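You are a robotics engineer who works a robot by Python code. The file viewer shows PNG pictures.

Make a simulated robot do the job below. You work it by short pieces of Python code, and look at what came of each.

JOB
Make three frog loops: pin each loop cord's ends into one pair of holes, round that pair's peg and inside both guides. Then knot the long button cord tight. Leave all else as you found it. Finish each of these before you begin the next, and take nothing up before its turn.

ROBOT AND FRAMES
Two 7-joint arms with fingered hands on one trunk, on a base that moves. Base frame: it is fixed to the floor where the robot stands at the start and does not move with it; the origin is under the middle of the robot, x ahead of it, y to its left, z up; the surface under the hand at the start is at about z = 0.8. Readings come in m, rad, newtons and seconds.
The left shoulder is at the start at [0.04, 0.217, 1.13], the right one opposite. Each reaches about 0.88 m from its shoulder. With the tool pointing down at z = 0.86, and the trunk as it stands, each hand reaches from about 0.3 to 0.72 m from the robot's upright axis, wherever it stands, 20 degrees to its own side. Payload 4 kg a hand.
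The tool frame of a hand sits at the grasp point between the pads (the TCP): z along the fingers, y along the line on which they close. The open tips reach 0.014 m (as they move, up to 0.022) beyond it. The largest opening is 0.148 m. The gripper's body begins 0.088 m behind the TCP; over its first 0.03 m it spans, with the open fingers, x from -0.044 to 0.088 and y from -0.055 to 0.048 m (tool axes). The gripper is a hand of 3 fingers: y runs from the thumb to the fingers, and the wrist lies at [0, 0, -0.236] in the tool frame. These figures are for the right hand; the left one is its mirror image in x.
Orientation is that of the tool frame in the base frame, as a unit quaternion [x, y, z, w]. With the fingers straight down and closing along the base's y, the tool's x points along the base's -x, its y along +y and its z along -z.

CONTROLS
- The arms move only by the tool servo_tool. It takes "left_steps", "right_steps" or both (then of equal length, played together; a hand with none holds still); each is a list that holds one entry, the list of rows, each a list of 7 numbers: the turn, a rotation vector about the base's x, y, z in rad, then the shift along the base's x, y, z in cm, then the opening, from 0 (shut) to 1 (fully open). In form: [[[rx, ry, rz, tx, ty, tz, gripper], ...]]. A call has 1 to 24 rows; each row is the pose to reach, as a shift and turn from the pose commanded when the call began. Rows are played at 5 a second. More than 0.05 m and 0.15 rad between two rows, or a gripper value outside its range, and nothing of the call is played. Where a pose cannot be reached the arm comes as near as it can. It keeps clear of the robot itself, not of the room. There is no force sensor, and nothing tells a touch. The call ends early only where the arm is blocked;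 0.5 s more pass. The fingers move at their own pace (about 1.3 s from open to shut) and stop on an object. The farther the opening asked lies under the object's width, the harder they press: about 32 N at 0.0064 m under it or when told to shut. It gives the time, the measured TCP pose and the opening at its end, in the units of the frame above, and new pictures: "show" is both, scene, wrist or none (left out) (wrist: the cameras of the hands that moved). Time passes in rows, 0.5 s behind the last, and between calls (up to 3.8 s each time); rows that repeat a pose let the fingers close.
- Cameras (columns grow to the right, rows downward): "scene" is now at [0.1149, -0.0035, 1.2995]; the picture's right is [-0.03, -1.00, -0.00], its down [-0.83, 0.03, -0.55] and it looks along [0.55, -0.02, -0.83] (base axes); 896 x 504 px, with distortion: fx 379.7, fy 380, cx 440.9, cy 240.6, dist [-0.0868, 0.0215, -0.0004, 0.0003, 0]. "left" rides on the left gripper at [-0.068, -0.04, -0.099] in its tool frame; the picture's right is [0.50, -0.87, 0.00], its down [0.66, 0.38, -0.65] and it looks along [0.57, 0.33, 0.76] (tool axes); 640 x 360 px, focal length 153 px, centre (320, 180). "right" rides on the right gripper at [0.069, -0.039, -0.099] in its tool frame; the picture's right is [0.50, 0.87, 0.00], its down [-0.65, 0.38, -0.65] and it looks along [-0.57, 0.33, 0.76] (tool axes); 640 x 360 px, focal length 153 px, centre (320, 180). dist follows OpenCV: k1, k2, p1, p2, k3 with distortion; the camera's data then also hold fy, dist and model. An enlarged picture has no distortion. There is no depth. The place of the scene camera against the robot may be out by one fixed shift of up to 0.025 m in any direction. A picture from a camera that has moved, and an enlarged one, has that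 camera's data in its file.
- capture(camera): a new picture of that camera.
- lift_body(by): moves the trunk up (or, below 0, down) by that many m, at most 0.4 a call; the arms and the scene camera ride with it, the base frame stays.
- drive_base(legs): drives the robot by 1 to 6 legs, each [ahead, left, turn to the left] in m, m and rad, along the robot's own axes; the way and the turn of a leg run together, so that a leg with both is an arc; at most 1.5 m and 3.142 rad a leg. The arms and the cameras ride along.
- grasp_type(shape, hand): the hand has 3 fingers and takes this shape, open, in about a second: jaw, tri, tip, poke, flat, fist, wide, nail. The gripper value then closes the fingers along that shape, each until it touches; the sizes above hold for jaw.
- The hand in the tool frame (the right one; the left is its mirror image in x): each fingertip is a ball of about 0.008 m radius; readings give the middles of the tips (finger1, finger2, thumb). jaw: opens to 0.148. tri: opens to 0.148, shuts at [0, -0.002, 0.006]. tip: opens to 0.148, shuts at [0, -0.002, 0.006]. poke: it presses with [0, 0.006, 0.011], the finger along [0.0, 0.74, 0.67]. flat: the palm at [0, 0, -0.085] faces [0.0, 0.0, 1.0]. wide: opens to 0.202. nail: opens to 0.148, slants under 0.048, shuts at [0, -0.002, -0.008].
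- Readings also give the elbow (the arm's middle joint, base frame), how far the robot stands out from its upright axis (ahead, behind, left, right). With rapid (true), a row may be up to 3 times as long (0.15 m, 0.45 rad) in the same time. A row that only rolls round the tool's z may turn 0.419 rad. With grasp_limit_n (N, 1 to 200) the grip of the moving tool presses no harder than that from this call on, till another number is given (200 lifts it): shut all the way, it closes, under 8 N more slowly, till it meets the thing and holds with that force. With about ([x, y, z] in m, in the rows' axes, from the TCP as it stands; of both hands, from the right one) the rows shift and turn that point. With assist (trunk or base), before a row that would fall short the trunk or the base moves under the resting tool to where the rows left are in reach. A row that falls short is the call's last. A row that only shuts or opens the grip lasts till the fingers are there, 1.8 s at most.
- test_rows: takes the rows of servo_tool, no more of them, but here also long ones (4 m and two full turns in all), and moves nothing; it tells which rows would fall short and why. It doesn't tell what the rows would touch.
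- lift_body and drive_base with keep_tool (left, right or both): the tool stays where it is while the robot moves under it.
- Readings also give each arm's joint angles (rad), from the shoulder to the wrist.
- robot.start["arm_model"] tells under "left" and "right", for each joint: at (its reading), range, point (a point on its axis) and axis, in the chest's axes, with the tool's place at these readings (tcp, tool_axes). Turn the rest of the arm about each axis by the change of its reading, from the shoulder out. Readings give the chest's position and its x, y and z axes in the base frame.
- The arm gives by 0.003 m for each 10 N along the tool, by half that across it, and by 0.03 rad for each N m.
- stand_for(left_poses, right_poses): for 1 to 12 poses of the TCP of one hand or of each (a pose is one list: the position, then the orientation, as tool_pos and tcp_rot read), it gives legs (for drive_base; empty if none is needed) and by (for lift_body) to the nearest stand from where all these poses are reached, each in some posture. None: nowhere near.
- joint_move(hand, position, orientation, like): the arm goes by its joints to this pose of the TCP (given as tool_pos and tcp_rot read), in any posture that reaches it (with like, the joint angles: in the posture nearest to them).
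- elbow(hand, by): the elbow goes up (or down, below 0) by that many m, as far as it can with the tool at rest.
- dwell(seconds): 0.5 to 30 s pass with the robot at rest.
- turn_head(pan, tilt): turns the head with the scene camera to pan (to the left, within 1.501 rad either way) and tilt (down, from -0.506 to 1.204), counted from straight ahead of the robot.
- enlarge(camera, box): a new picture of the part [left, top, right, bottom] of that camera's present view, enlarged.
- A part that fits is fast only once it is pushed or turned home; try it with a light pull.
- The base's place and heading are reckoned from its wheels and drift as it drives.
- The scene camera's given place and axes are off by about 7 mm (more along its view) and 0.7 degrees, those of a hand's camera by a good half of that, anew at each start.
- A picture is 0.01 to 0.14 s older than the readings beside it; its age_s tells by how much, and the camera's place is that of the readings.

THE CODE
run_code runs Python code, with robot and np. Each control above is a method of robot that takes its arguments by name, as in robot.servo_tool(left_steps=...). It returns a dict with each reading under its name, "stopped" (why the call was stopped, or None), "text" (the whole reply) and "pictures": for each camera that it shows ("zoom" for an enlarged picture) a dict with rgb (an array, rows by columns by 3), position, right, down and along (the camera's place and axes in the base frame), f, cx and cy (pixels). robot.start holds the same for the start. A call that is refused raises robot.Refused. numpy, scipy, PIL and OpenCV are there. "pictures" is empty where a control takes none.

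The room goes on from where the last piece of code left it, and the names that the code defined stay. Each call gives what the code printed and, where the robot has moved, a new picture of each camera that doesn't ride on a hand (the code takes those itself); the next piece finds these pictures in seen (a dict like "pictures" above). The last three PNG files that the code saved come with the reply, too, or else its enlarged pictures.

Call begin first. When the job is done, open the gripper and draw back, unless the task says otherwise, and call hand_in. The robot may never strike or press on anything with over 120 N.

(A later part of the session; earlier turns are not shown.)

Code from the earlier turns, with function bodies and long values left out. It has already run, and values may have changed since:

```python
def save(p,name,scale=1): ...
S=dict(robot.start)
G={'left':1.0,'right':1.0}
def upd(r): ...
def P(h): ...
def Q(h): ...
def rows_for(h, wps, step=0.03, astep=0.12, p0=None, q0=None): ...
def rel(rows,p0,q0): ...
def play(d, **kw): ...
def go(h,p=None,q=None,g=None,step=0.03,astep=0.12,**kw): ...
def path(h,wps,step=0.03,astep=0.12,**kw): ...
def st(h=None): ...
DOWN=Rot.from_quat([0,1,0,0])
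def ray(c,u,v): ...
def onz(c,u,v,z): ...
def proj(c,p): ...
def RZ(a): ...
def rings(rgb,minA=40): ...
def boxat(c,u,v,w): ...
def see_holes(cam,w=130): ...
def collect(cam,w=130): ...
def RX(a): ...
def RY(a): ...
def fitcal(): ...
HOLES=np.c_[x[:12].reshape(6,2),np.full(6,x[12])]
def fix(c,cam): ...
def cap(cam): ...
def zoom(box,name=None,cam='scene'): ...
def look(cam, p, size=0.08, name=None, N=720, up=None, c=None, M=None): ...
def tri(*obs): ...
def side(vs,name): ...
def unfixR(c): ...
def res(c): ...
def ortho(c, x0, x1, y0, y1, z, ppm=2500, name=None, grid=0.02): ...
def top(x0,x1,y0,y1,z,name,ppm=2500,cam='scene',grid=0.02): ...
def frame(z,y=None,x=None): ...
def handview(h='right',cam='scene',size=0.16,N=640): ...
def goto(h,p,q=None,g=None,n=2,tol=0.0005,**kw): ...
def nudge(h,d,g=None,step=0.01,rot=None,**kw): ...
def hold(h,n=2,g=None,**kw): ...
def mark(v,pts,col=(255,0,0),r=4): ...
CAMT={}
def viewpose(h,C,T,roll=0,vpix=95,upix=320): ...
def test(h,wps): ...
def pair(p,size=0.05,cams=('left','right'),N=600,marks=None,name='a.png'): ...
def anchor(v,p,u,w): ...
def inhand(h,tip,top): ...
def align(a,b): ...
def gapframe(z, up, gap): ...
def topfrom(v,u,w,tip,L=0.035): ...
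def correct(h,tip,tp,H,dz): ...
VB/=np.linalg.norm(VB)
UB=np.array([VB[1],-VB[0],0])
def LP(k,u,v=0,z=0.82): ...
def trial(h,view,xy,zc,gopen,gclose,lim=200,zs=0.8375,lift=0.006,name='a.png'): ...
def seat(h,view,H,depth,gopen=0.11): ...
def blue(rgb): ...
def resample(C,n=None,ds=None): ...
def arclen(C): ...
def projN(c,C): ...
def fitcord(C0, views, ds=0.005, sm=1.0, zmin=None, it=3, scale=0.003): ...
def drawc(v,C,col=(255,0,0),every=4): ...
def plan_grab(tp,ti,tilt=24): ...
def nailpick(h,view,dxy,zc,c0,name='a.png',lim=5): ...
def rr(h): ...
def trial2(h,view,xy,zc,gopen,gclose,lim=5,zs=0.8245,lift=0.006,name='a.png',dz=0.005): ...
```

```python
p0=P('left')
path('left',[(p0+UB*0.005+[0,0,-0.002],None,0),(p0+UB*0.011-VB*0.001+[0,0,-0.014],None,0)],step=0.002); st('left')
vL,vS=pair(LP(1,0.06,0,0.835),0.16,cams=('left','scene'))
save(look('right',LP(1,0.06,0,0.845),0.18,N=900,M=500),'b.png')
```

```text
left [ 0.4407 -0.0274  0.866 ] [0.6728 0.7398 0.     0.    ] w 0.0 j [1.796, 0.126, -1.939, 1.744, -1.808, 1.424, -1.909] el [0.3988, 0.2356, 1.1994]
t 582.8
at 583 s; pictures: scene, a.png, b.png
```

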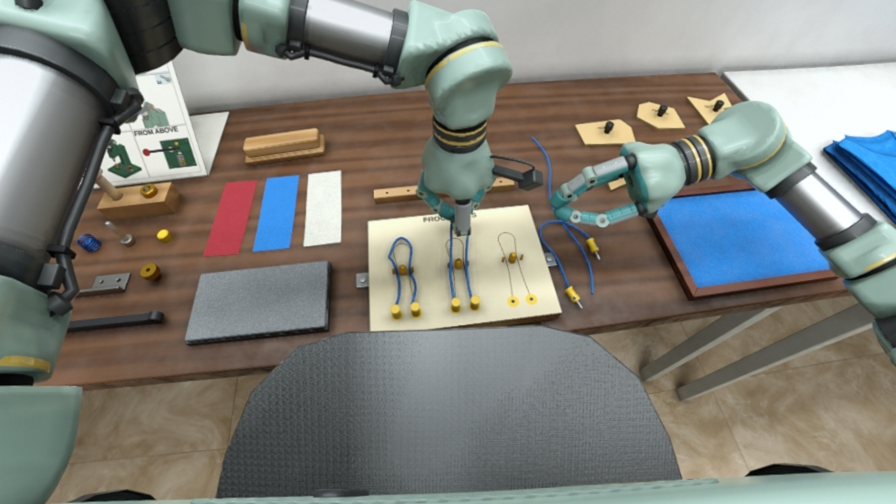

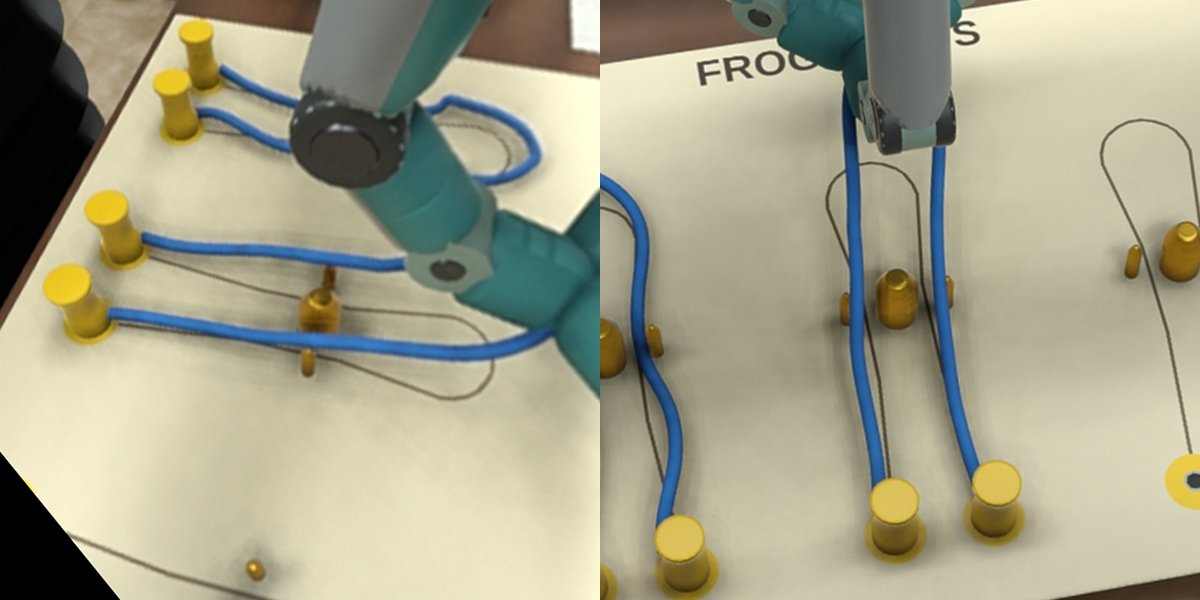

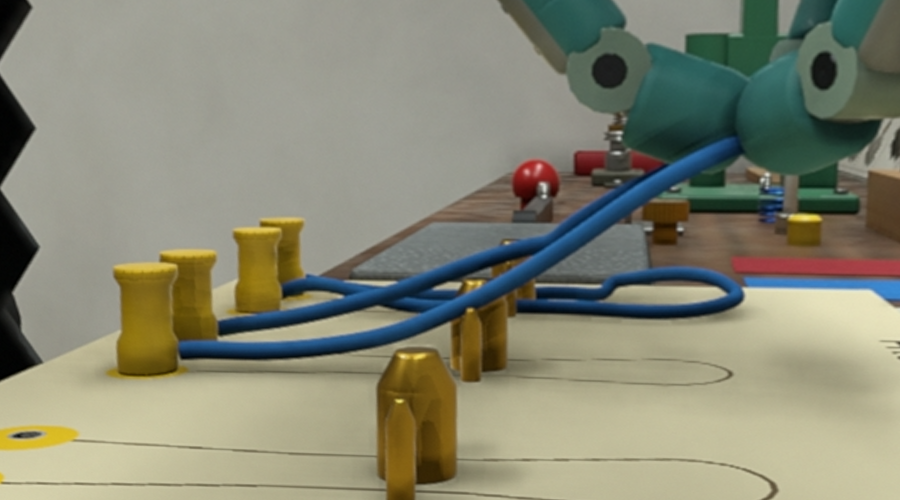

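```python
p0=P('left')
path('left',[(p0+UB*0.004+[0,0,-0.012],None,0),(p0+UB*0.0065+[0,0,-0.026],None,0),(p0+UB*0.0065+VB*0.004+[0,0,-0.041],None,0)],step=0.003); st('left')
vL,vS=pair(LP(1,0.06,0,0.835),0.16,cams=('left','scene'))
save(look('right',LP(1,0.06,0,0.845),0.18,N=900,M=500),'b.png')
```

```text
left [ 0.4489 -0.0226  0.8282] [0.6728 0.7398 0.     0.    ] w 0.0 j [1.723, 0.122, -1.984, 1.71, -1.859, 1.37, -1.901] el [0.4014, 0.233, 1.1736]
t 586.4
at 586 s; pictures: scene, a.png, b.png
```

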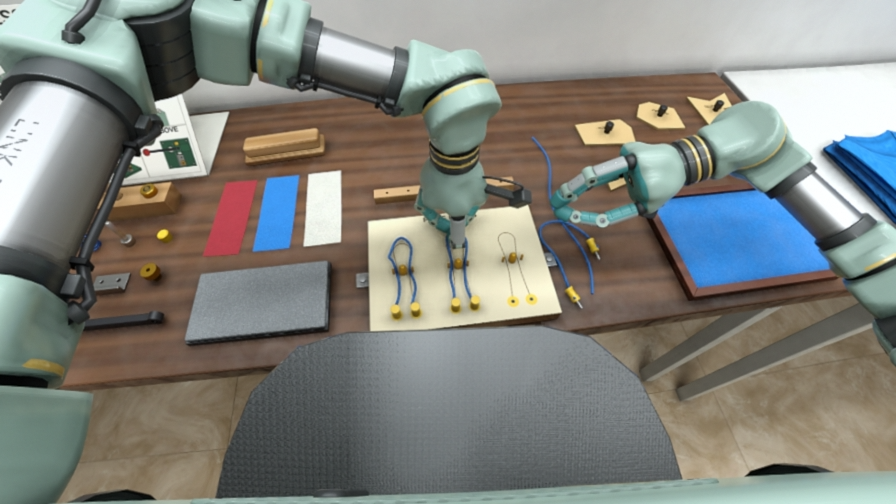

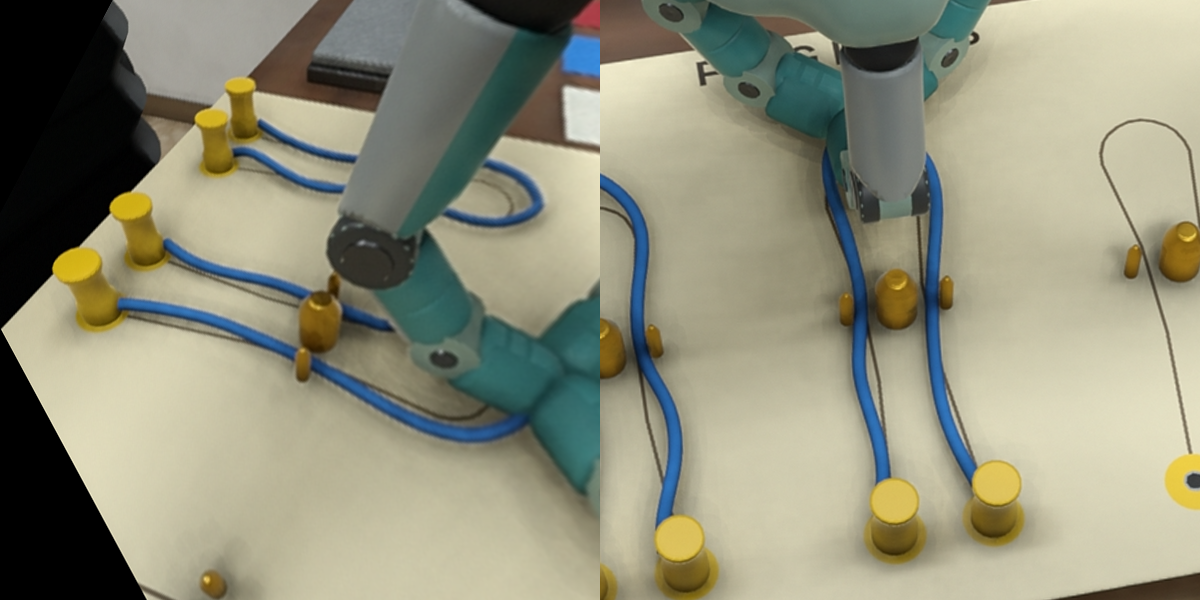

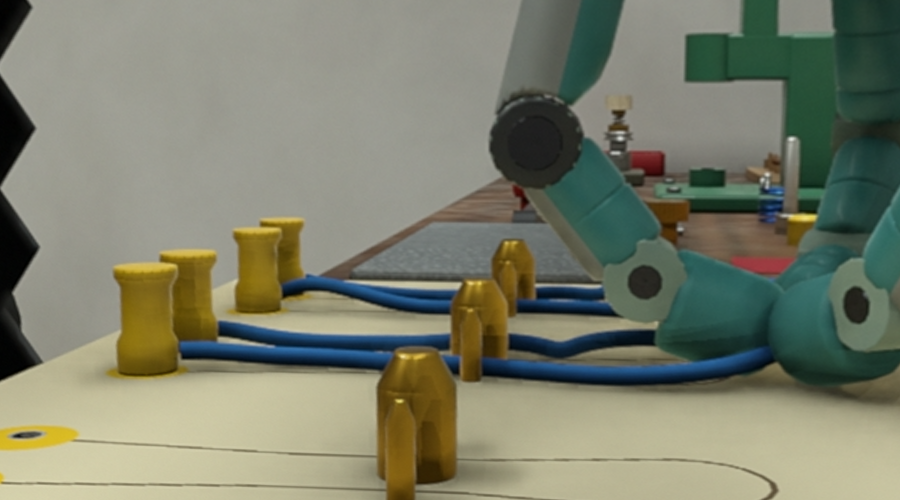

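```python
nudge('left',[0,0,-0.004],step=0.002)
hold('left',4,0.075)
nudge('left',[0,0,0.02],step=0.004); nudge('left',[0,0.0,0.05],step=0.015)
save(look('right',LP(1,0.06,0,0.83),0.18,N=900,M=400),'b.png')
go('left',[0.42,0.14,0.97],RZ(0)*DOWN)
go('right',P('right')+[0,-0.05,0.07]); go('right',[0.40,-0.36,0.98],RZ(30)*DOWN)
zS=top(0.29,0.56,-0.30,0.09,0.803,'a.png',ppm=2800)
```

```text
at 599 s; pictures: scene, b.png, a.png
```

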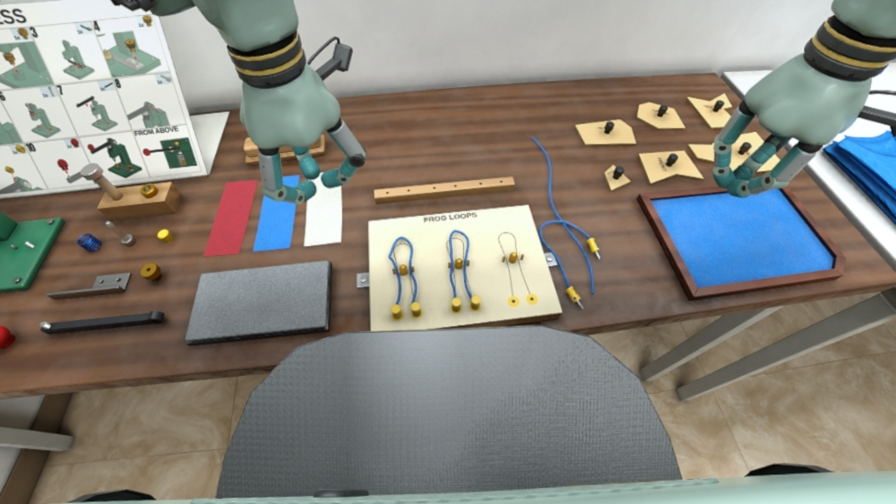

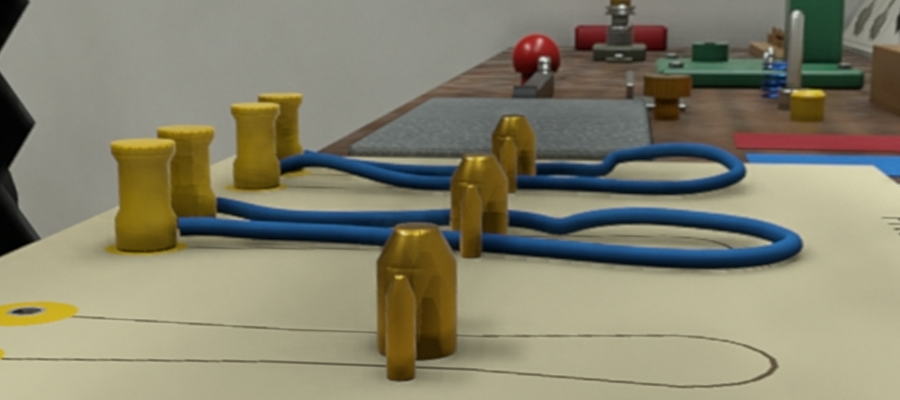

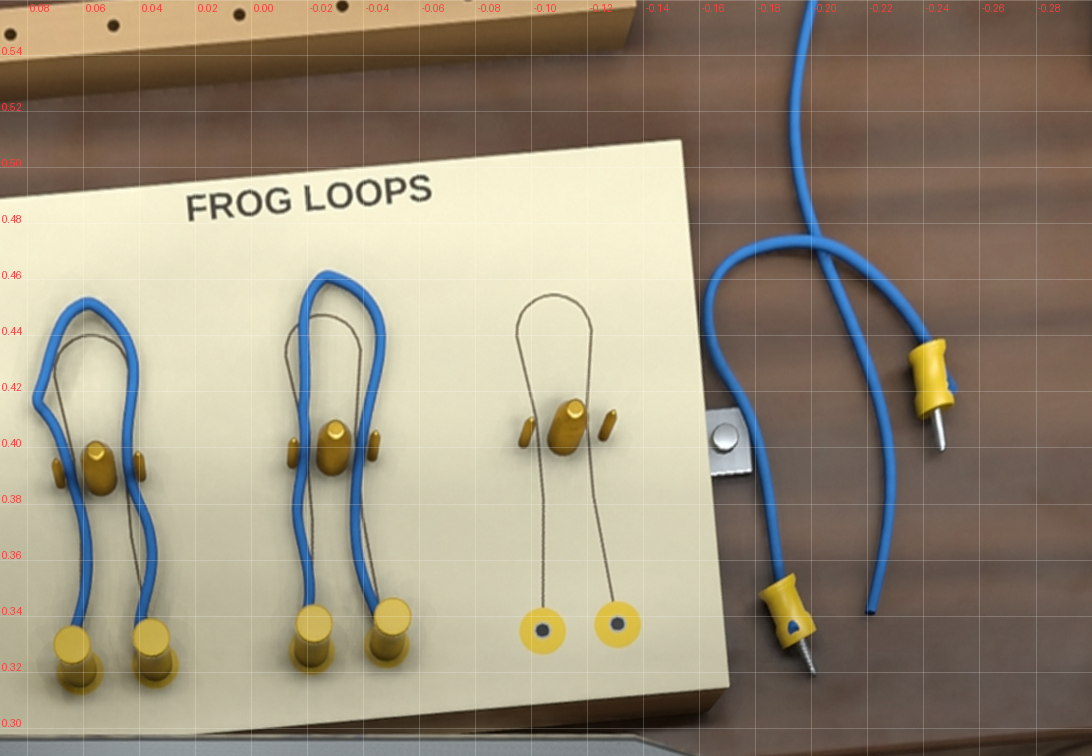

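```python
go('right',[0.42,-0.27,0.90],RZ(60)*DOWN,0.6)
c0=[0.41,-0.21,0.803]
vR=look('right',c0,0.2,N=800); fR=look('right',[0.423,-0.243,0.804],0.06,N=600)
go('right',[0.40,-0.36,0.98],RZ(60)*DOWN)
vS=look('scene',c0,0.2,N=800); fS=look('scene',[0.423,-0.243,0.804],0.06,N=600)
C0=[[0.355,-0.187,0.801],[0.405,-0.178,0.803],[0.44,-0.163,0.801],[0.465,-0.17,0.803],[0.474,-0.2,0.805],[0.46,-0.226,0.803],[0.44,-0.241,0.802]]
C=fitcord(C0,[vR,vS]); print(np.c_[np.arange(len(C)),C][::3])
side([drawc(vR,C),drawc(vS,C)],'a.png'); side([fR,fS],'b.png')
for nm,p,q in [('L ins',HOLES[4]+[0,0,.02],RZ(60)*DOWN),('L pf',[0.423,-0.245,0.815],RZ(90)*DOWN)]:
    print(nm,test('left',[(np.array(p)+[0,0,.1],q,0),(p,q,0)])[:150])
for az in [20,35,50]:
    d=-np.array([np.cos(np.radians(az)),np.sin(np.radians(az)),0.45])
    for gap in (90,210,330):
        print(az,gap,test('left',[([0.42,-0.10,0.91],gapframe(d,[0,0,1],gap),0)])[:80].replace('\n',' '))
```

```text
[[ 0.      0.3566 -0.189   0.8005]
 [ 3.      0.3716 -0.1871  0.8   ]
 [ 6.      0.3865 -0.1845  0.801 ]
 [ 9.      0.401  -0.1807  0.8029]
 [12.      0.4149 -0.1751  0.8041]
 [15.      0.4284 -0.1687  0.8018]
 [18.      0.4427 -0.1641  0.8003]
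 [21.      0.4577 -0.1645  0.7996]
 [24.      0.4694 -0.1733  0.8004]
 [27.      0.4733 -0.1876  0.8028]
 [30.      0.4723 -0.2026  0.8037]
 [33.      0.4665 -0.2165  0.8025]
 [36.      0.4578 -0.2286  0.8005]
 [39.      0.4463 -0.2384  0.8   ]]
L ins every row is in reach
left fingertips at the last pose, as now bent (base frame): [[0.327, -0.086, 0.85], [0.315, -0.107, 0.848], [0.339, -0.107, 0.84
L pf left hand would fall short: row 4, 5 (row 4: joint 2 at its end (1 is at the shoulder); short by 0.014 m and 0.052 rad; no clear posture reaches the l
20 90 every row is in reach left fingertips at the last pose, as now bent (base frame)
20 210 left hand would fall short: row 5 (row 5: joint 7 at its end (1 is at the should
20 330 every row is in reach left fingertips at the last pose, as now bent (base frame)
35 90 every row is in reach left fingertips at the last pose, as now bent (base frame)
35 210 left hand would fall short: row 5 (row 5: joint 7 at its end (1 is at the should
35 330 every row is in reach left fingertips at the last pose, as now bent (base frame)
50 90 every row is in reach left fingertips at the last pose, as now bent (base frame)
50 210 every row is in reach left fingertips at the last pose, as now bent (base frame)
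50 330 every row is in reach left fingertips at the last pose, as now bent (base frame)
at 603 s; pictures: scene, a.png, b.png
```

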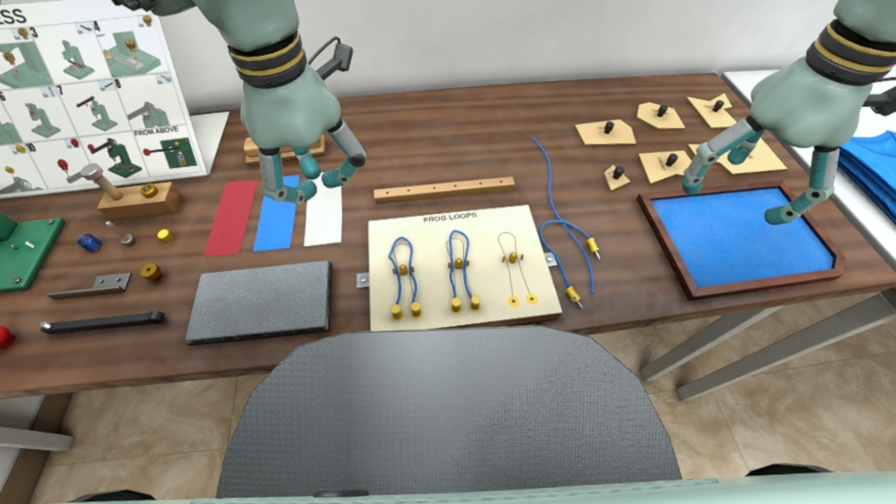

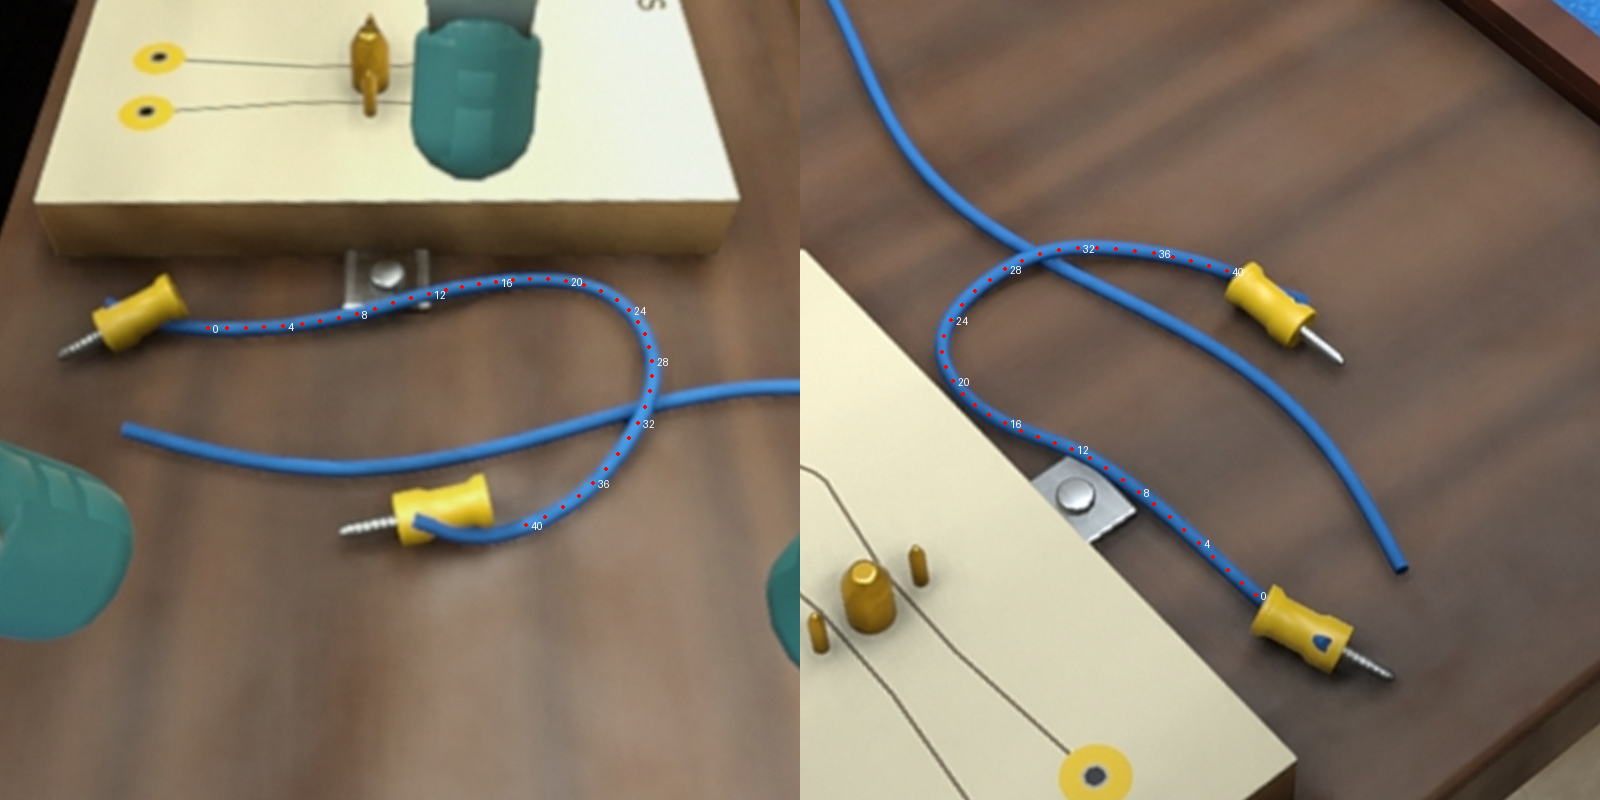

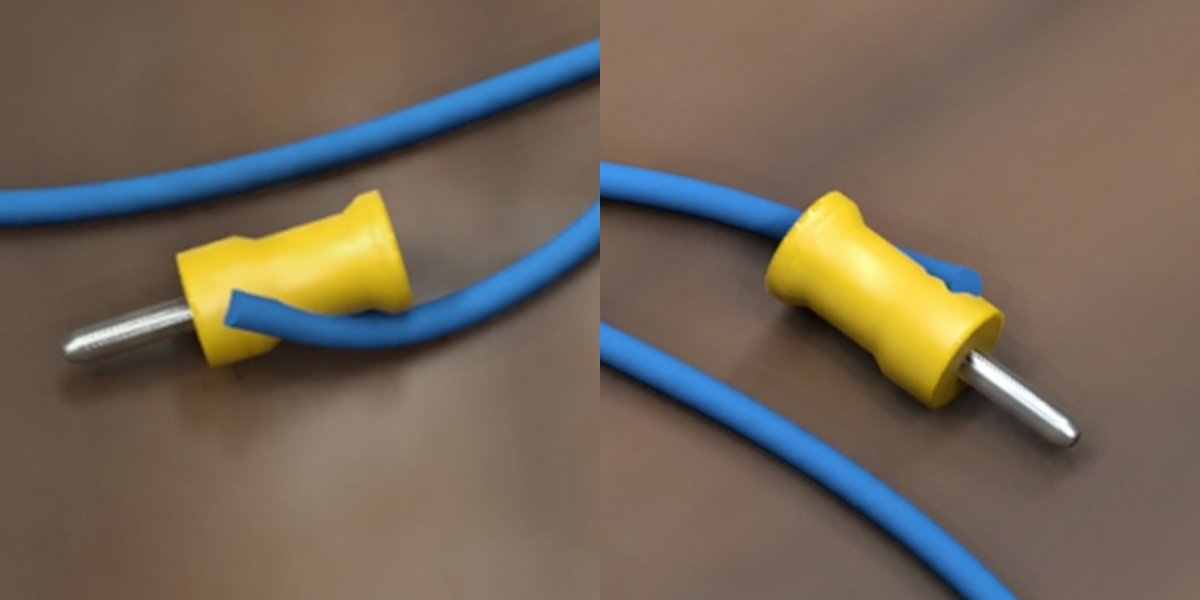

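```python
ti,e=tri((fR,66,350),(fS,476,438)); print(ti,e)
tp=onz(fR,393,250,0.8042); print(tp,onz(fS,199,236,0.8042))
ax=(tp-ti)/np.linalg.norm(tp-ti); hc=ti+ax*0.024; print(ax,hc,np.degrees(np.arctan2(ax[1],ax[0])))
print('button cord',[onz(fR,u,v,0.800) for u,v in[(100,200),(300,160),(500,95)]])
n=np.array([-ax[1],ax[0],0]); pg=hc-n*0.004
qg=RZ(np.degrees(np.arctan2(n[1],n[0]))-30)*DOWN
go('right',[pg[0],pg[1],0.88],qg,0.15)
goto('right',[pg[0],pg[1],0.835],qg,0.15,n=1,step=0.015); st('right')
vR,vS=pair(hc,0.08,cams=('right','scene'),marks=[hc,P('right')])
```

```text
[ 0.3997 -0.2471  0.802 ] [0.1, 0.1]
[ 0.4325 -0.2376  0.8042] [ 0.4356 -0.2399  0.8042]
[0.9586 0.2775 0.0637] [ 0.4227 -0.2404  0.8035] 16.144774036652098
button cord [array([ 0.4023, -0.2286,  0.8   ]), array([ 0.4234, -0.2241,  0.8   ]), array([ 0.445 , -0.2163,  0.8   ])]
right [ 0.4232 -0.2449  0.8334] [-0.617  0.787 -0.001  0.001] w 0.0232 j [1.227, 0.901, -1.311, 2.082, -2.45, 2.039, 0.705] el [0.2777, -0.4873, 1.056]
t 609.0
at 609 s; pictures: scene, a.png
```

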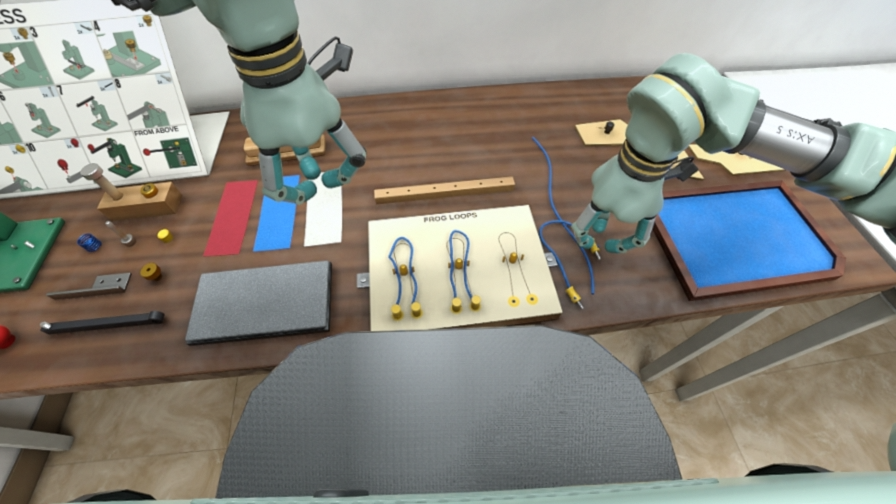

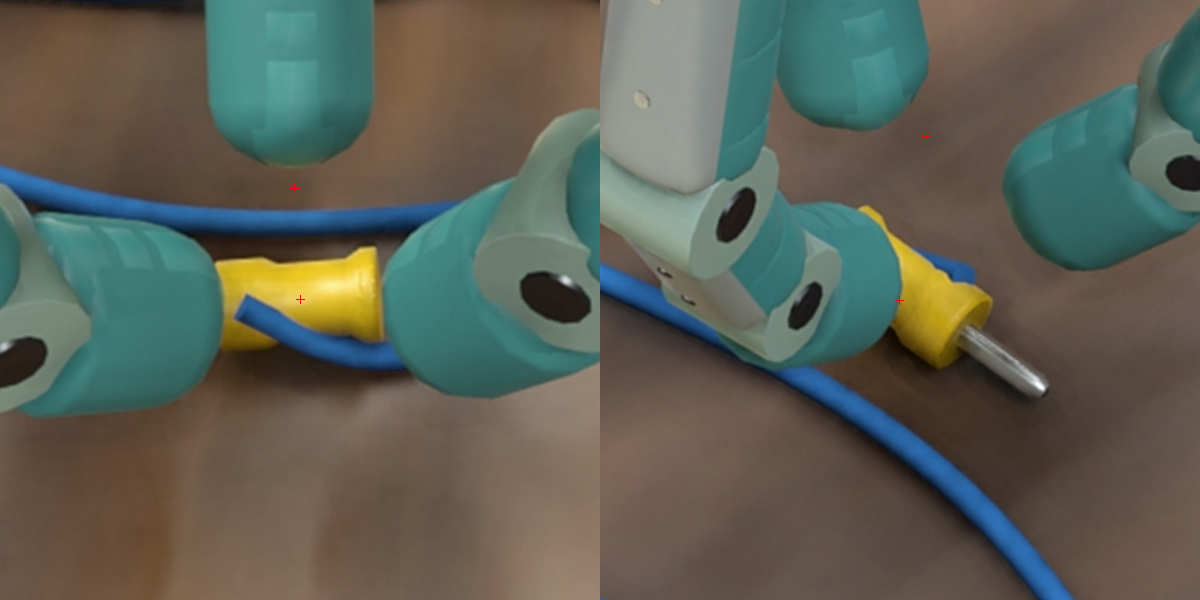

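```python
p1=hc-n*0.0085
goto('right',[p1[0],p1[1],0.826],qg,0.15,n=1,step=0.01)
nudge('right',[0,0,0.8182-P('right')[2]],step=0.003); st('right')
v1=look('right',hc,0.08,N=500)
p0=P('right')
path('right',[(p0-n*0.005+[0,0,-0.001],None,None),(p0-n*0.008+[0,0,-0.003],None,None),(p0-n*0.024+[0,0,-0.003],None,None)],step=0.002); st('right')
v2=look('right',hc-n*0.02,0.08,N=500)
side([v1,v2],'a.png')
```

```text
right [ 0.426  -0.2485  0.8191] [-0.6164  0.7875  0.001   0.    ] w 0.0232 j [1.199, 0.901, -1.318, 2.058, -2.461, 2.007, 0.698] el [0.2781, -0.4844, 1.0481]
t 611.3
right [ 0.4333 -0.271   0.8169] [-0.6159  0.7878  0.001   0.    ] w 0.0232 j [1.19, 0.944, -1.314, 2.018, -2.442, 1.972, 0.637] el [0.2636, -0.4969, 1.0495]
t 614.3
at 614 s; pictures: scene, a.png
```

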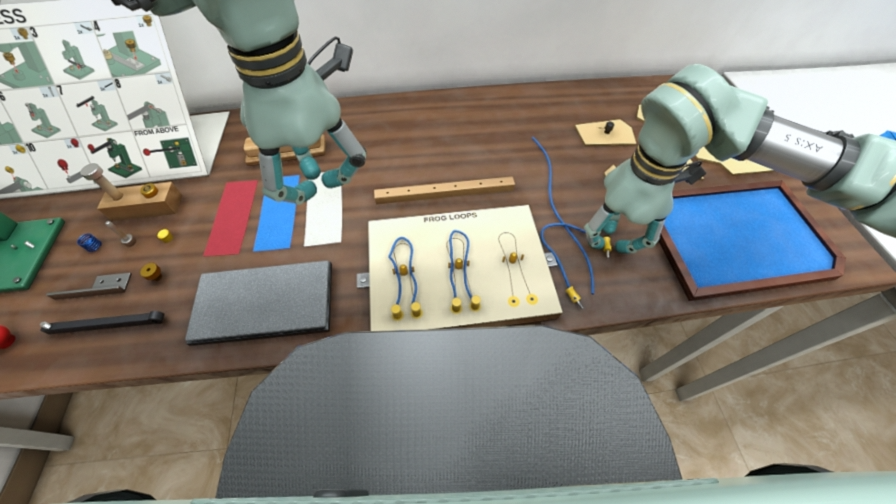

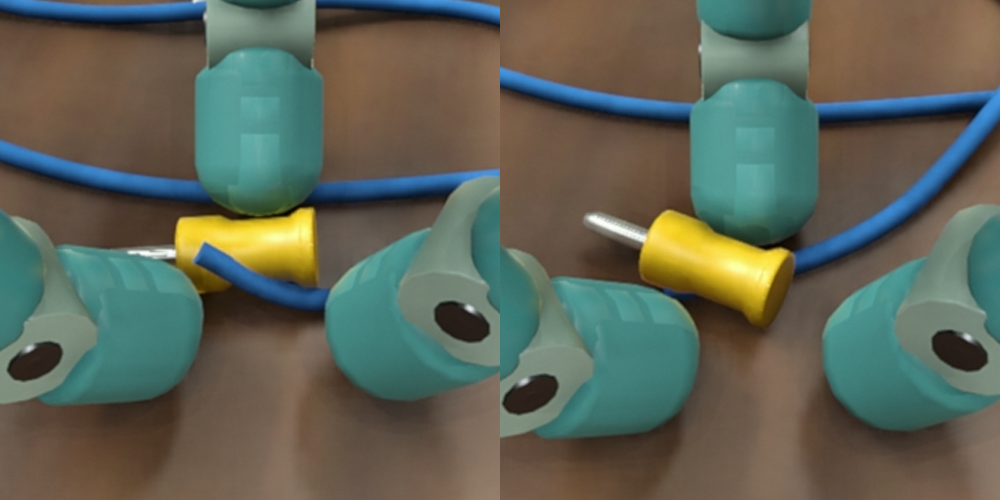

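```python
ti=onz(v2,86,219,0.8035); tp=onz(v2,278,288,0.804); ax=(tp-ti)/np.linalg.norm(tp-ti); hc=ti+ax*0.024
print(ti,tp,np.linalg.norm(tp-ti),hc,np.degrees(np.arctan2(ax[1],ax[0])))
n=np.array([-ax[1],ax[0],0]); pg=hc-n*0.002
nudge('right',[0,0,0.018],step=0.006)
qg=RZ(np.degrees(np.arctan2(n[1],n[0]))-30)*DOWN
goto('right',[pg[0],pg[1],0.833],qg,0.18,n=1,step=0.01)
v0=look('right',hc,0.08,N=420)
nudge('right',[0,0,0.8135-P('right')[2]],step=0.004); st('right')
v1=look('right',hc,0.08,N=420)
hold('right',6,0.0,grasp_limit_n=4); print(P('right'),*rr('right'))
nudge('right',[0,0,0.02],step=0.004); print(P('right'),*rr('right'))
v2=look('right',P('right'),0.08,N=420)
side([v0,v1,v2],'a.png')
```

```text
[ 0.4004 -0.2604  0.8035] [ 0.4345 -0.266   0.804 ] 0.03454243555409564 [ 0.4241 -0.2643  0.8038] -9.285298395655195
right [ 0.4232 -0.2641  0.8139] [-0.4291  0.9032 -0.002   0.    ] w 0.0273 j [1.108, 0.93, -1.213, 2.066, -2.529, 2.07, 1.056] el [0.2572, -0.4958, 1.0321]
t 619.1
[ 0.4232 -0.2639  0.8138] [13.1 13.1  7.9] [5.5 5.6 4.9]
[ 0.4239 -0.2665  0.8321] [13.1 13.1  9. ] [5.5 5.6 4.8]
at 622 s; pictures: scene, a.png
```

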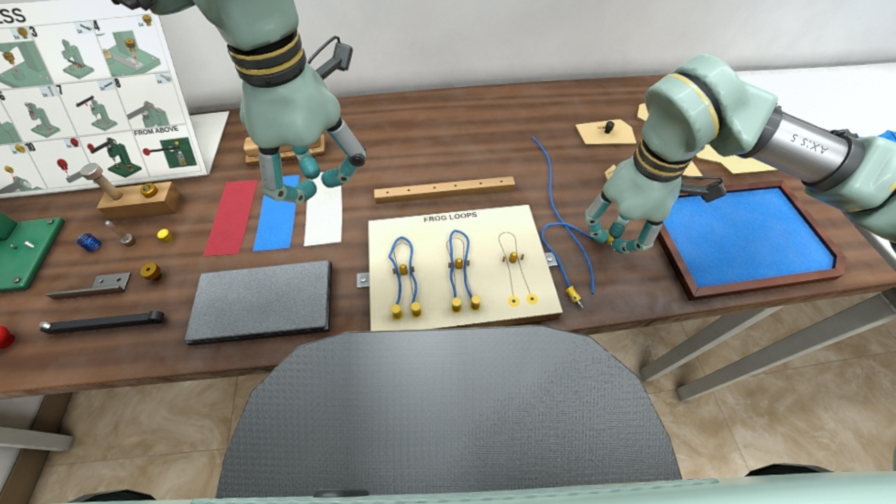

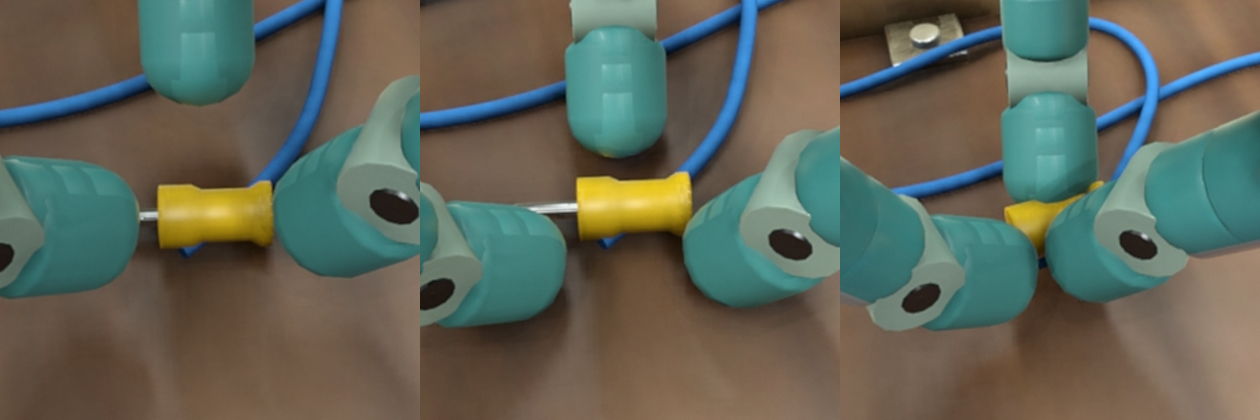

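```python
wps=[([0.425,-0.235,0.88],None,0),([0.395,-0.20,0.96],None,0),([0.36,-0.19,1.035],None,0),([0.345,-0.19,1.075],None,0),([0.345,-0.19,1.14],None,0),([0.43,-0.12,1.175],None,0)]
print(test('right',wps)[:200])
path('right',wps[:5],step=0.008); st('right'); print(*rr('right'))
path('right',wps[5:],step=0.005); robot.dwell(seconds=3); st('right'); print(*rr('right'))
save(look('scene',[0.43,-0.12,0.90],0.2,N=700),'a.png')
```

```text
every row is in reach
right fingertips at the last pose, as now bent (base frame): [[0.418, -0.125, 1.171], [0.433, -0.106, 1.17], [0.437, -0.125, 1.171]]
right [ 0.3448 -0.1893  1.1402] [-0.4291  0.9032 -0.003  -0.001 ] w 0.0089 j [2.005, 0.726, -1.22, 2.056, -1.963, 2.536, 1.18] el [0.3009, -0.4412, 1.2648]
t 632.3
[13.1 13.1  9. ] [5.5 5.6 4.8]
right [ 0.4303 -0.1196  1.1772] [-0.4291  0.9032 -0.003  -0.001 ] w 0.0085 j [2.1, 0.475, -1.398, 1.634, -2.037, 2.501, 0.995] el [0.3299, -0.3552, 1.3075]
t 637.6
[12.4 13.1  9. ] [4.8 5.6 4.8]
at 641 s; pictures: scene, a.png
```

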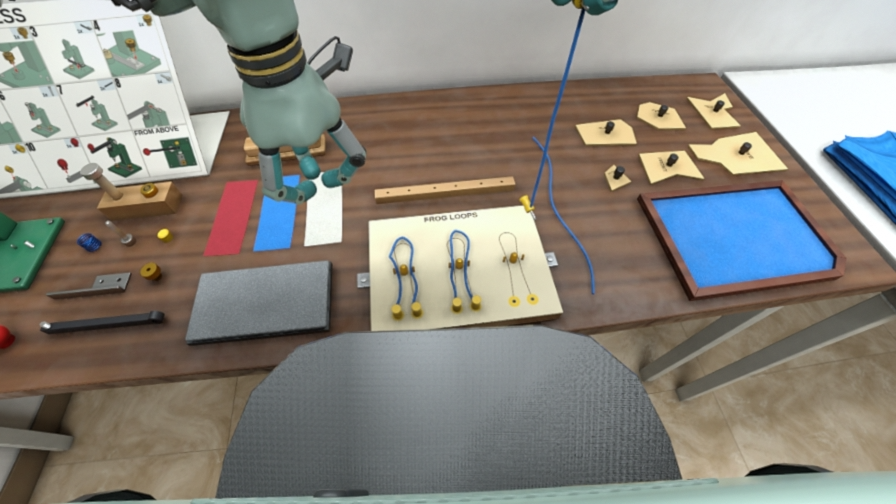

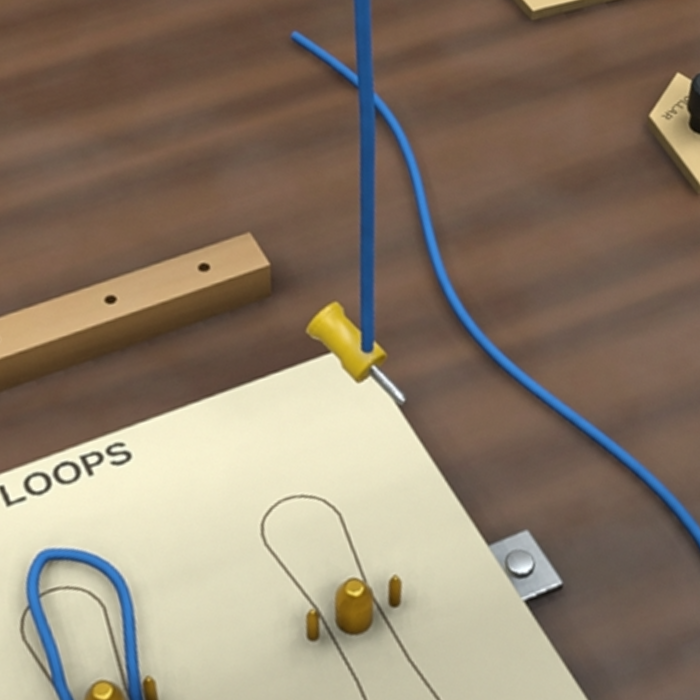

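```python
upd(robot.grasp_type(shape='jaw',hand='left')); G['left']=1
dz_=-np.array([np.cos(np.radians(24)),np.sin(np.radians(24)),0.45]); dz_/=np.linalg.norm(dz_)
for gap in (90,330):
    q=gapframe(dz_,[0,0,1],gap); print(gap,q.apply(CAMT['left'][0]),np.degrees((q*Q('left').inv()).magnitude()),np.degrees((RZ(-85 if gap==90 else 155)*DOWN*q.inv()).magnitude()))
q=gapframe(dz_,[0,0,1],90); pp=np.array([0.445,-0.118,0.90])-dz_*0.07
wps=[([0.50,0.02,0.97],None,0.3),(pp,q,0.3)]
print(test('left',wps)[:200])
```

```text
90 [0.0704 0.1093 0.0027] 125.34047530311666 164.0664366532271
330 [ 0.1281 -0.0219  0.0042] 66.026451765029 164.06643665322713
left hand would fall short: row 4, 5, 6 (row 4: joint 2, 3, 6 at its end (1 is at the shoulder); short by 0.019 m and 0.314 rad; no clear posture reaches the last pose from here; it does with the base
at 642 s; pictures: scene
```

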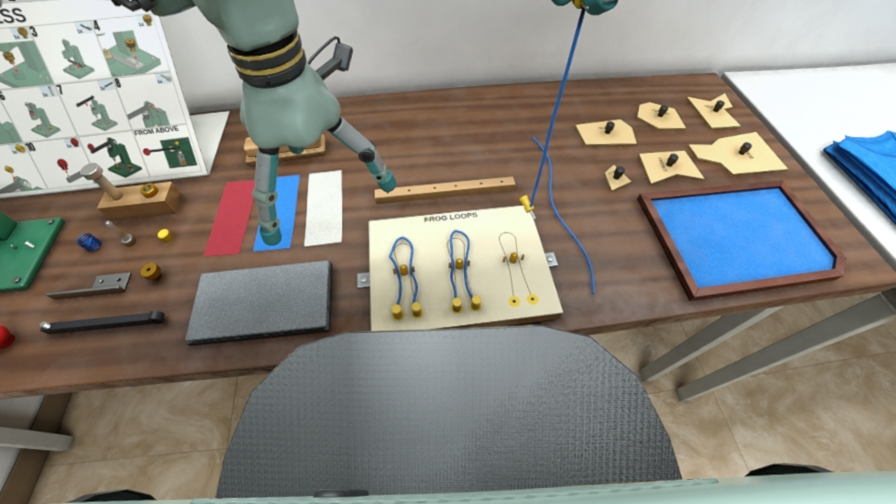

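```python
for c in ([0.38,-0.06,0.92],[0.36,-0.02,0.92],[0.36,-0.08,0.92]):
  for gap in (90,330):
    q=gapframe(dz_,[0,0,1],gap); w=np.array(c)-dz_*0.017
    wps=[([0.46,0.05,0.97],None,0.3),(w-dz_*0.06,q,0.3),(w,q,.3)]
    print(c,gap,test('left',wps)[:150].replace('\n',' '))
```

```text
[0.38, -0.06, 0.92] 90 every row is in reach left fingertips at the last pose, as now bent (base frame): [[0.345, 0.0, 0.961], [0.402, -0.13, 0.962], [0.419, -0.044, 0.851]]
[0.38, -0.06, 0.92] 330 every row is in reach left fingertips at the last pose, as now bent (base frame): [[0.42, -0.045, 0.851], [0.344, 0.0, 0.962], [0.402, -0.129, 0.962]]
[0.36, -0.02, 0.92] 90 every row is in reach left fingertips at the last pose, as now bent (base frame): [[0.325, 0.04, 0.961], [0.382, -0.09, 0.962], [0.399, -0.004, 0.851]
[0.36, -0.02, 0.92] 330 every row is in reach left fingertips at the last pose, as now bent (base frame): [[0.4, -0.005, 0.851], [0.324, 0.04, 0.962], [0.382, -0.089, 0.962]]
[0.36, -0.08, 0.92] 90 every row is in reach left fingertips at the last pose, as now bent (base frame): [[0.325, -0.02, 0.961], [0.382, -0.15, 0.962], [0.399, -0.064, 0.851
[0.36, -0.08, 0.92] 330 every row is in reach left fingertips at the last pose, as now bent (base frame): [[0.4, -0.065, 0.851], [0.324, -0.02, 0.962], [0.382, -0.149, 0.962]
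at 642 s; pictures: scene
```

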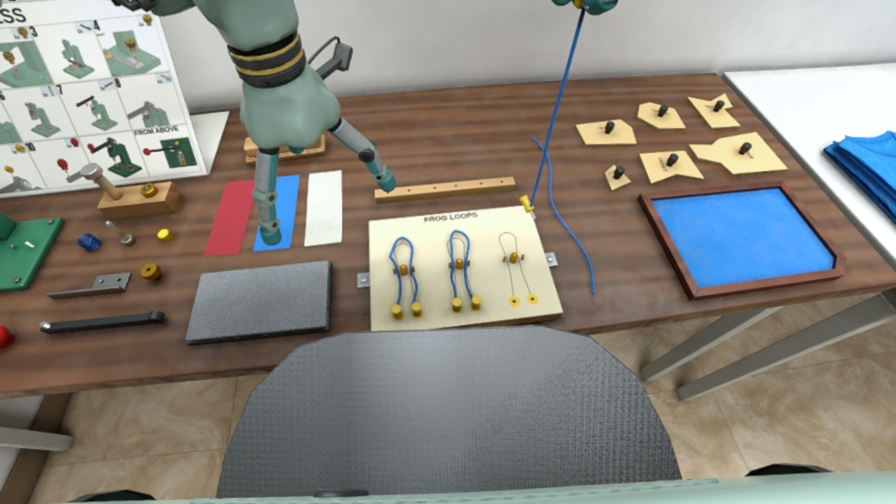

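```python
wps=[([0.367,-0.068,1.20],None,0)]
print(test('right',wps)[:80])
path('right',wps,step=0.004)
hold('left',2,0.3)
c=np.array([0.365,-0.07,0.92]); q=gapframe(dz_,[0,0,1],330); w=c-dz_*0.017
path('left',[([0.46,0.05,0.97],None,0.3),(w-dz_*0.05,q,0.3)],step=0.02); st('left'); robot.dwell(seconds=2)
vL,vS=pair(c,0.08,cams=('left','scene'),N=650)
```

```text
every row is in reach
right fingertips at the last pose, as now bent (base frame
left [ 0.4203 -0.0477  0.9459] [ 0.043   0.8399 -0.248  -0.4809] w 0.0424 j [1.496, 0.099, -1.74, 0.932, -1.225, 2.206, -1.614] el [0.4045, 0.2208, 1.0933]
t 654.5
at 657 s; pictures: scene, a.png
```

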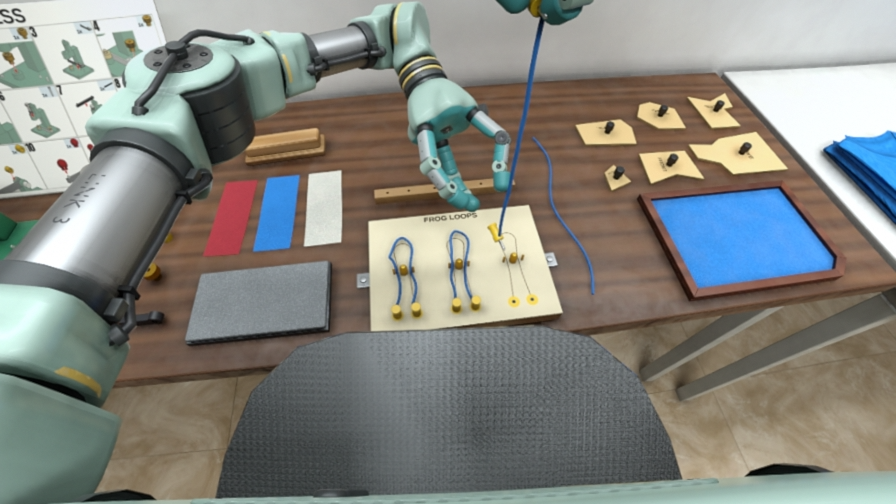

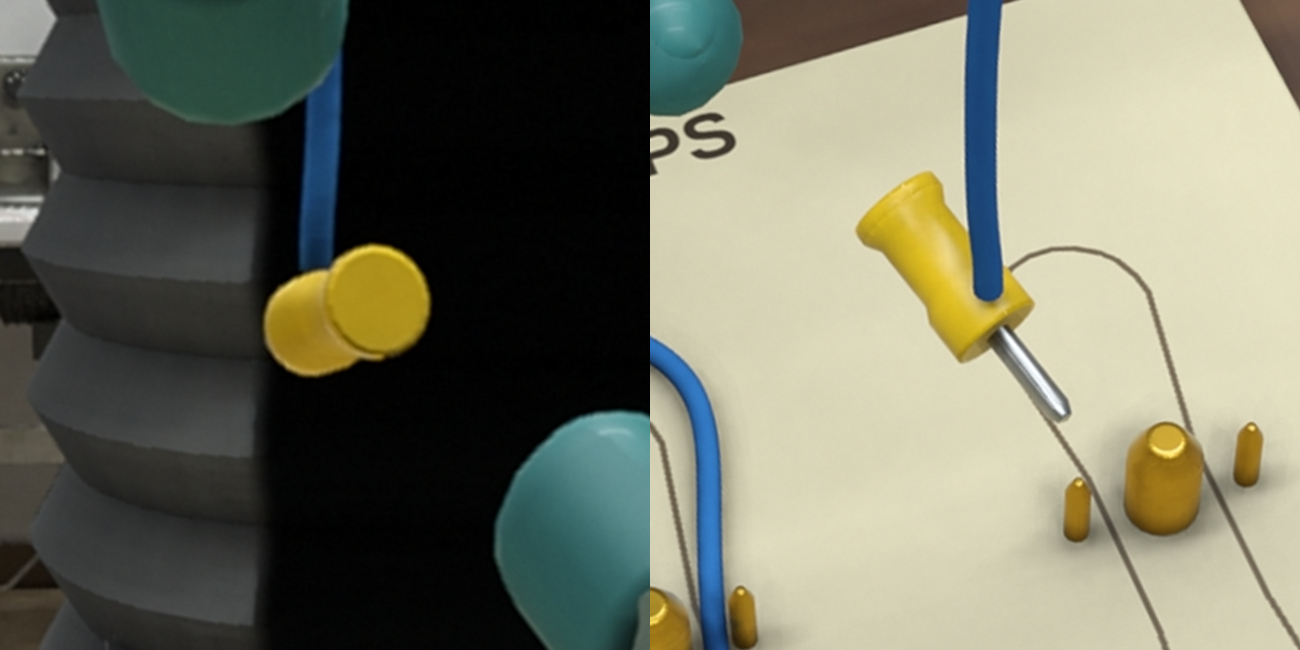

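```python
tp,e=tri((vL,380,299),(vS,245,203)); bs,e2=tri((vL,311,326),(vS,347,329)); print(tp,e,bs,e2,np.linalg.norm(tp-bs))
w,d2,_,pg=plan_grab(tp,bs,22); qg=gapframe(d2,[0,0,1],330)
print(test('left',[(pg-d2*0.03,qg,0.14),(pg,qg,0.14)])[:100])
goto('left',pg-d2*0.03,qg,0.14,step=0.015,n=1); st('left')
nudge('left',pg-P('left'),step=0.005); st('left')
vL,vS=pair(w,0.08,cams=('left','scene'),N=650,marks=[w,P('left')+Q('left').apply([0,0,0.006])])
```

```text
[ 0.3816 -0.0639  0.9257] [0.4, 0.4] [ 0.3638 -0.0721  0.9197] [0.4, 0.4] 0.020455215295992812
axis [-0.8693 -0.3994 -0.2911]
every row is in reach
left fingertips at the last pose, as now bent (base frame): [[0.385, -0.062, 0
left [ 0.4049 -0.0532  0.9369] [ 0.038   0.8287 -0.2589 -0.4948] w 0.0206 j [1.45, 0.126, -1.705, 1.011, -1.185, 2.124, -1.529] el [0.4049, 0.2308, 1.0812]
t 659.0
left [ 0.3775 -0.0667  0.9243] [ 0.038   0.8287 -0.2589 -0.4948] w 0.0206 j [1.41, 0.15, -1.669, 1.145, -1.152, 1.977, -1.389] el [0.4005, 0.2405, 1.0684]
t 660.8
at 661 s; pictures: scene, a.png
```

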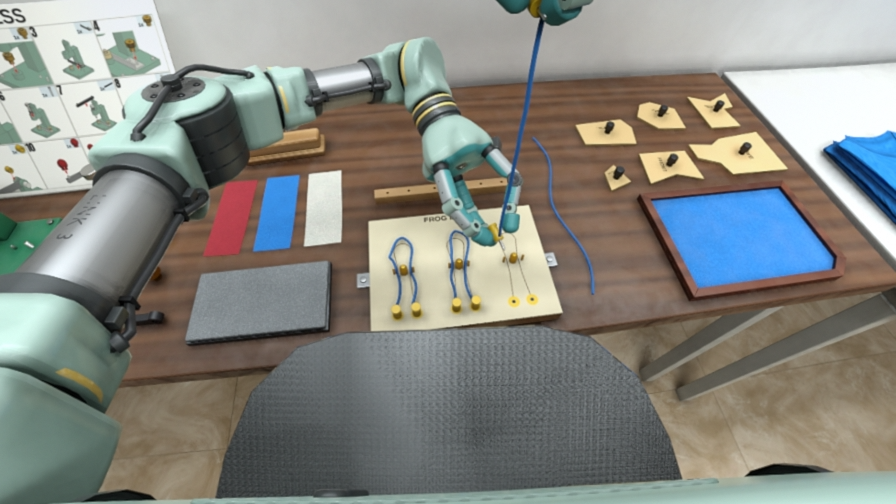

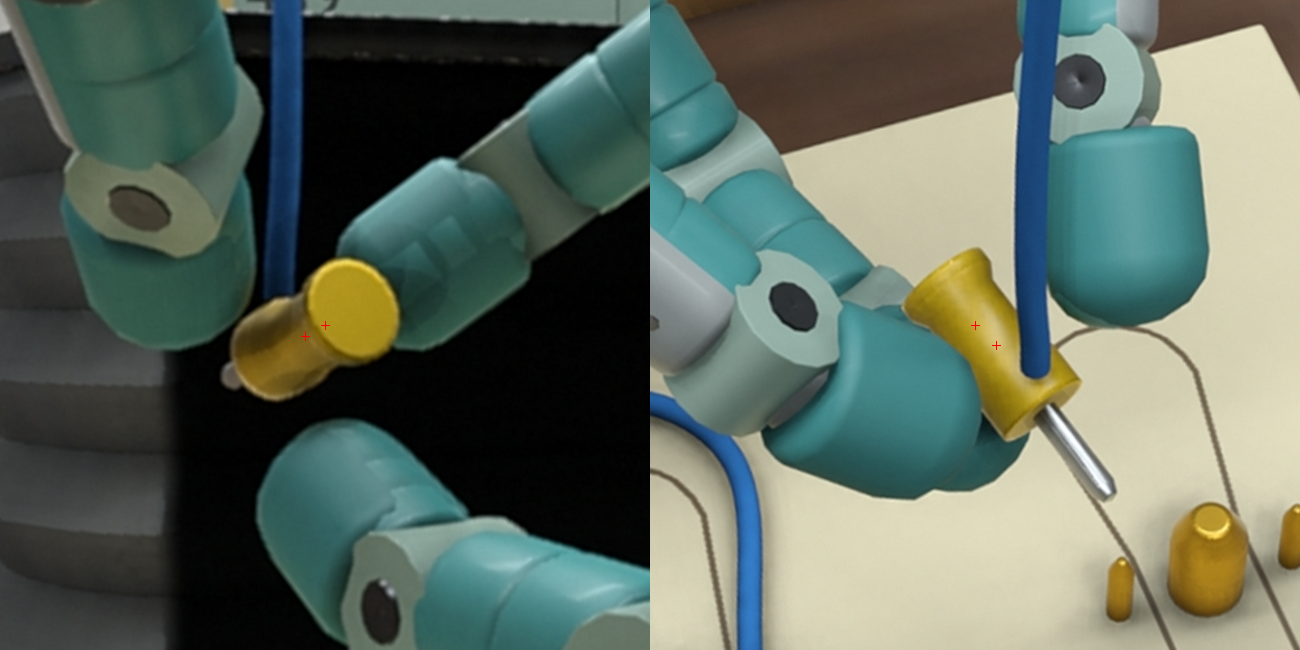

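```python
nudge('left',-d2*0.0025+[0,0.0005,0.0005],step=0.003); st('left')
hold('left',4,0.0,grasp_limit_n=12); print(*rr('left'))
vL,vS=pair(w,0.08,cams=('left','scene'),N=650,marks=[w,P('left')+Q('left').apply([0,0,0.034])])
```

```text
left [ 0.3799 -0.0657  0.9253] [ 0.038   0.8287 -0.2589 -0.4948] w 0.0206 j [1.412, 0.152, -1.67, 1.134, -1.155, 1.99, -1.401] el [0.3992, 0.2436, 1.072]
t 661.6
[8.6 9.  8.8] [6.9 6.5 4.6]
at 663 s; pictures: scene, a.png
```

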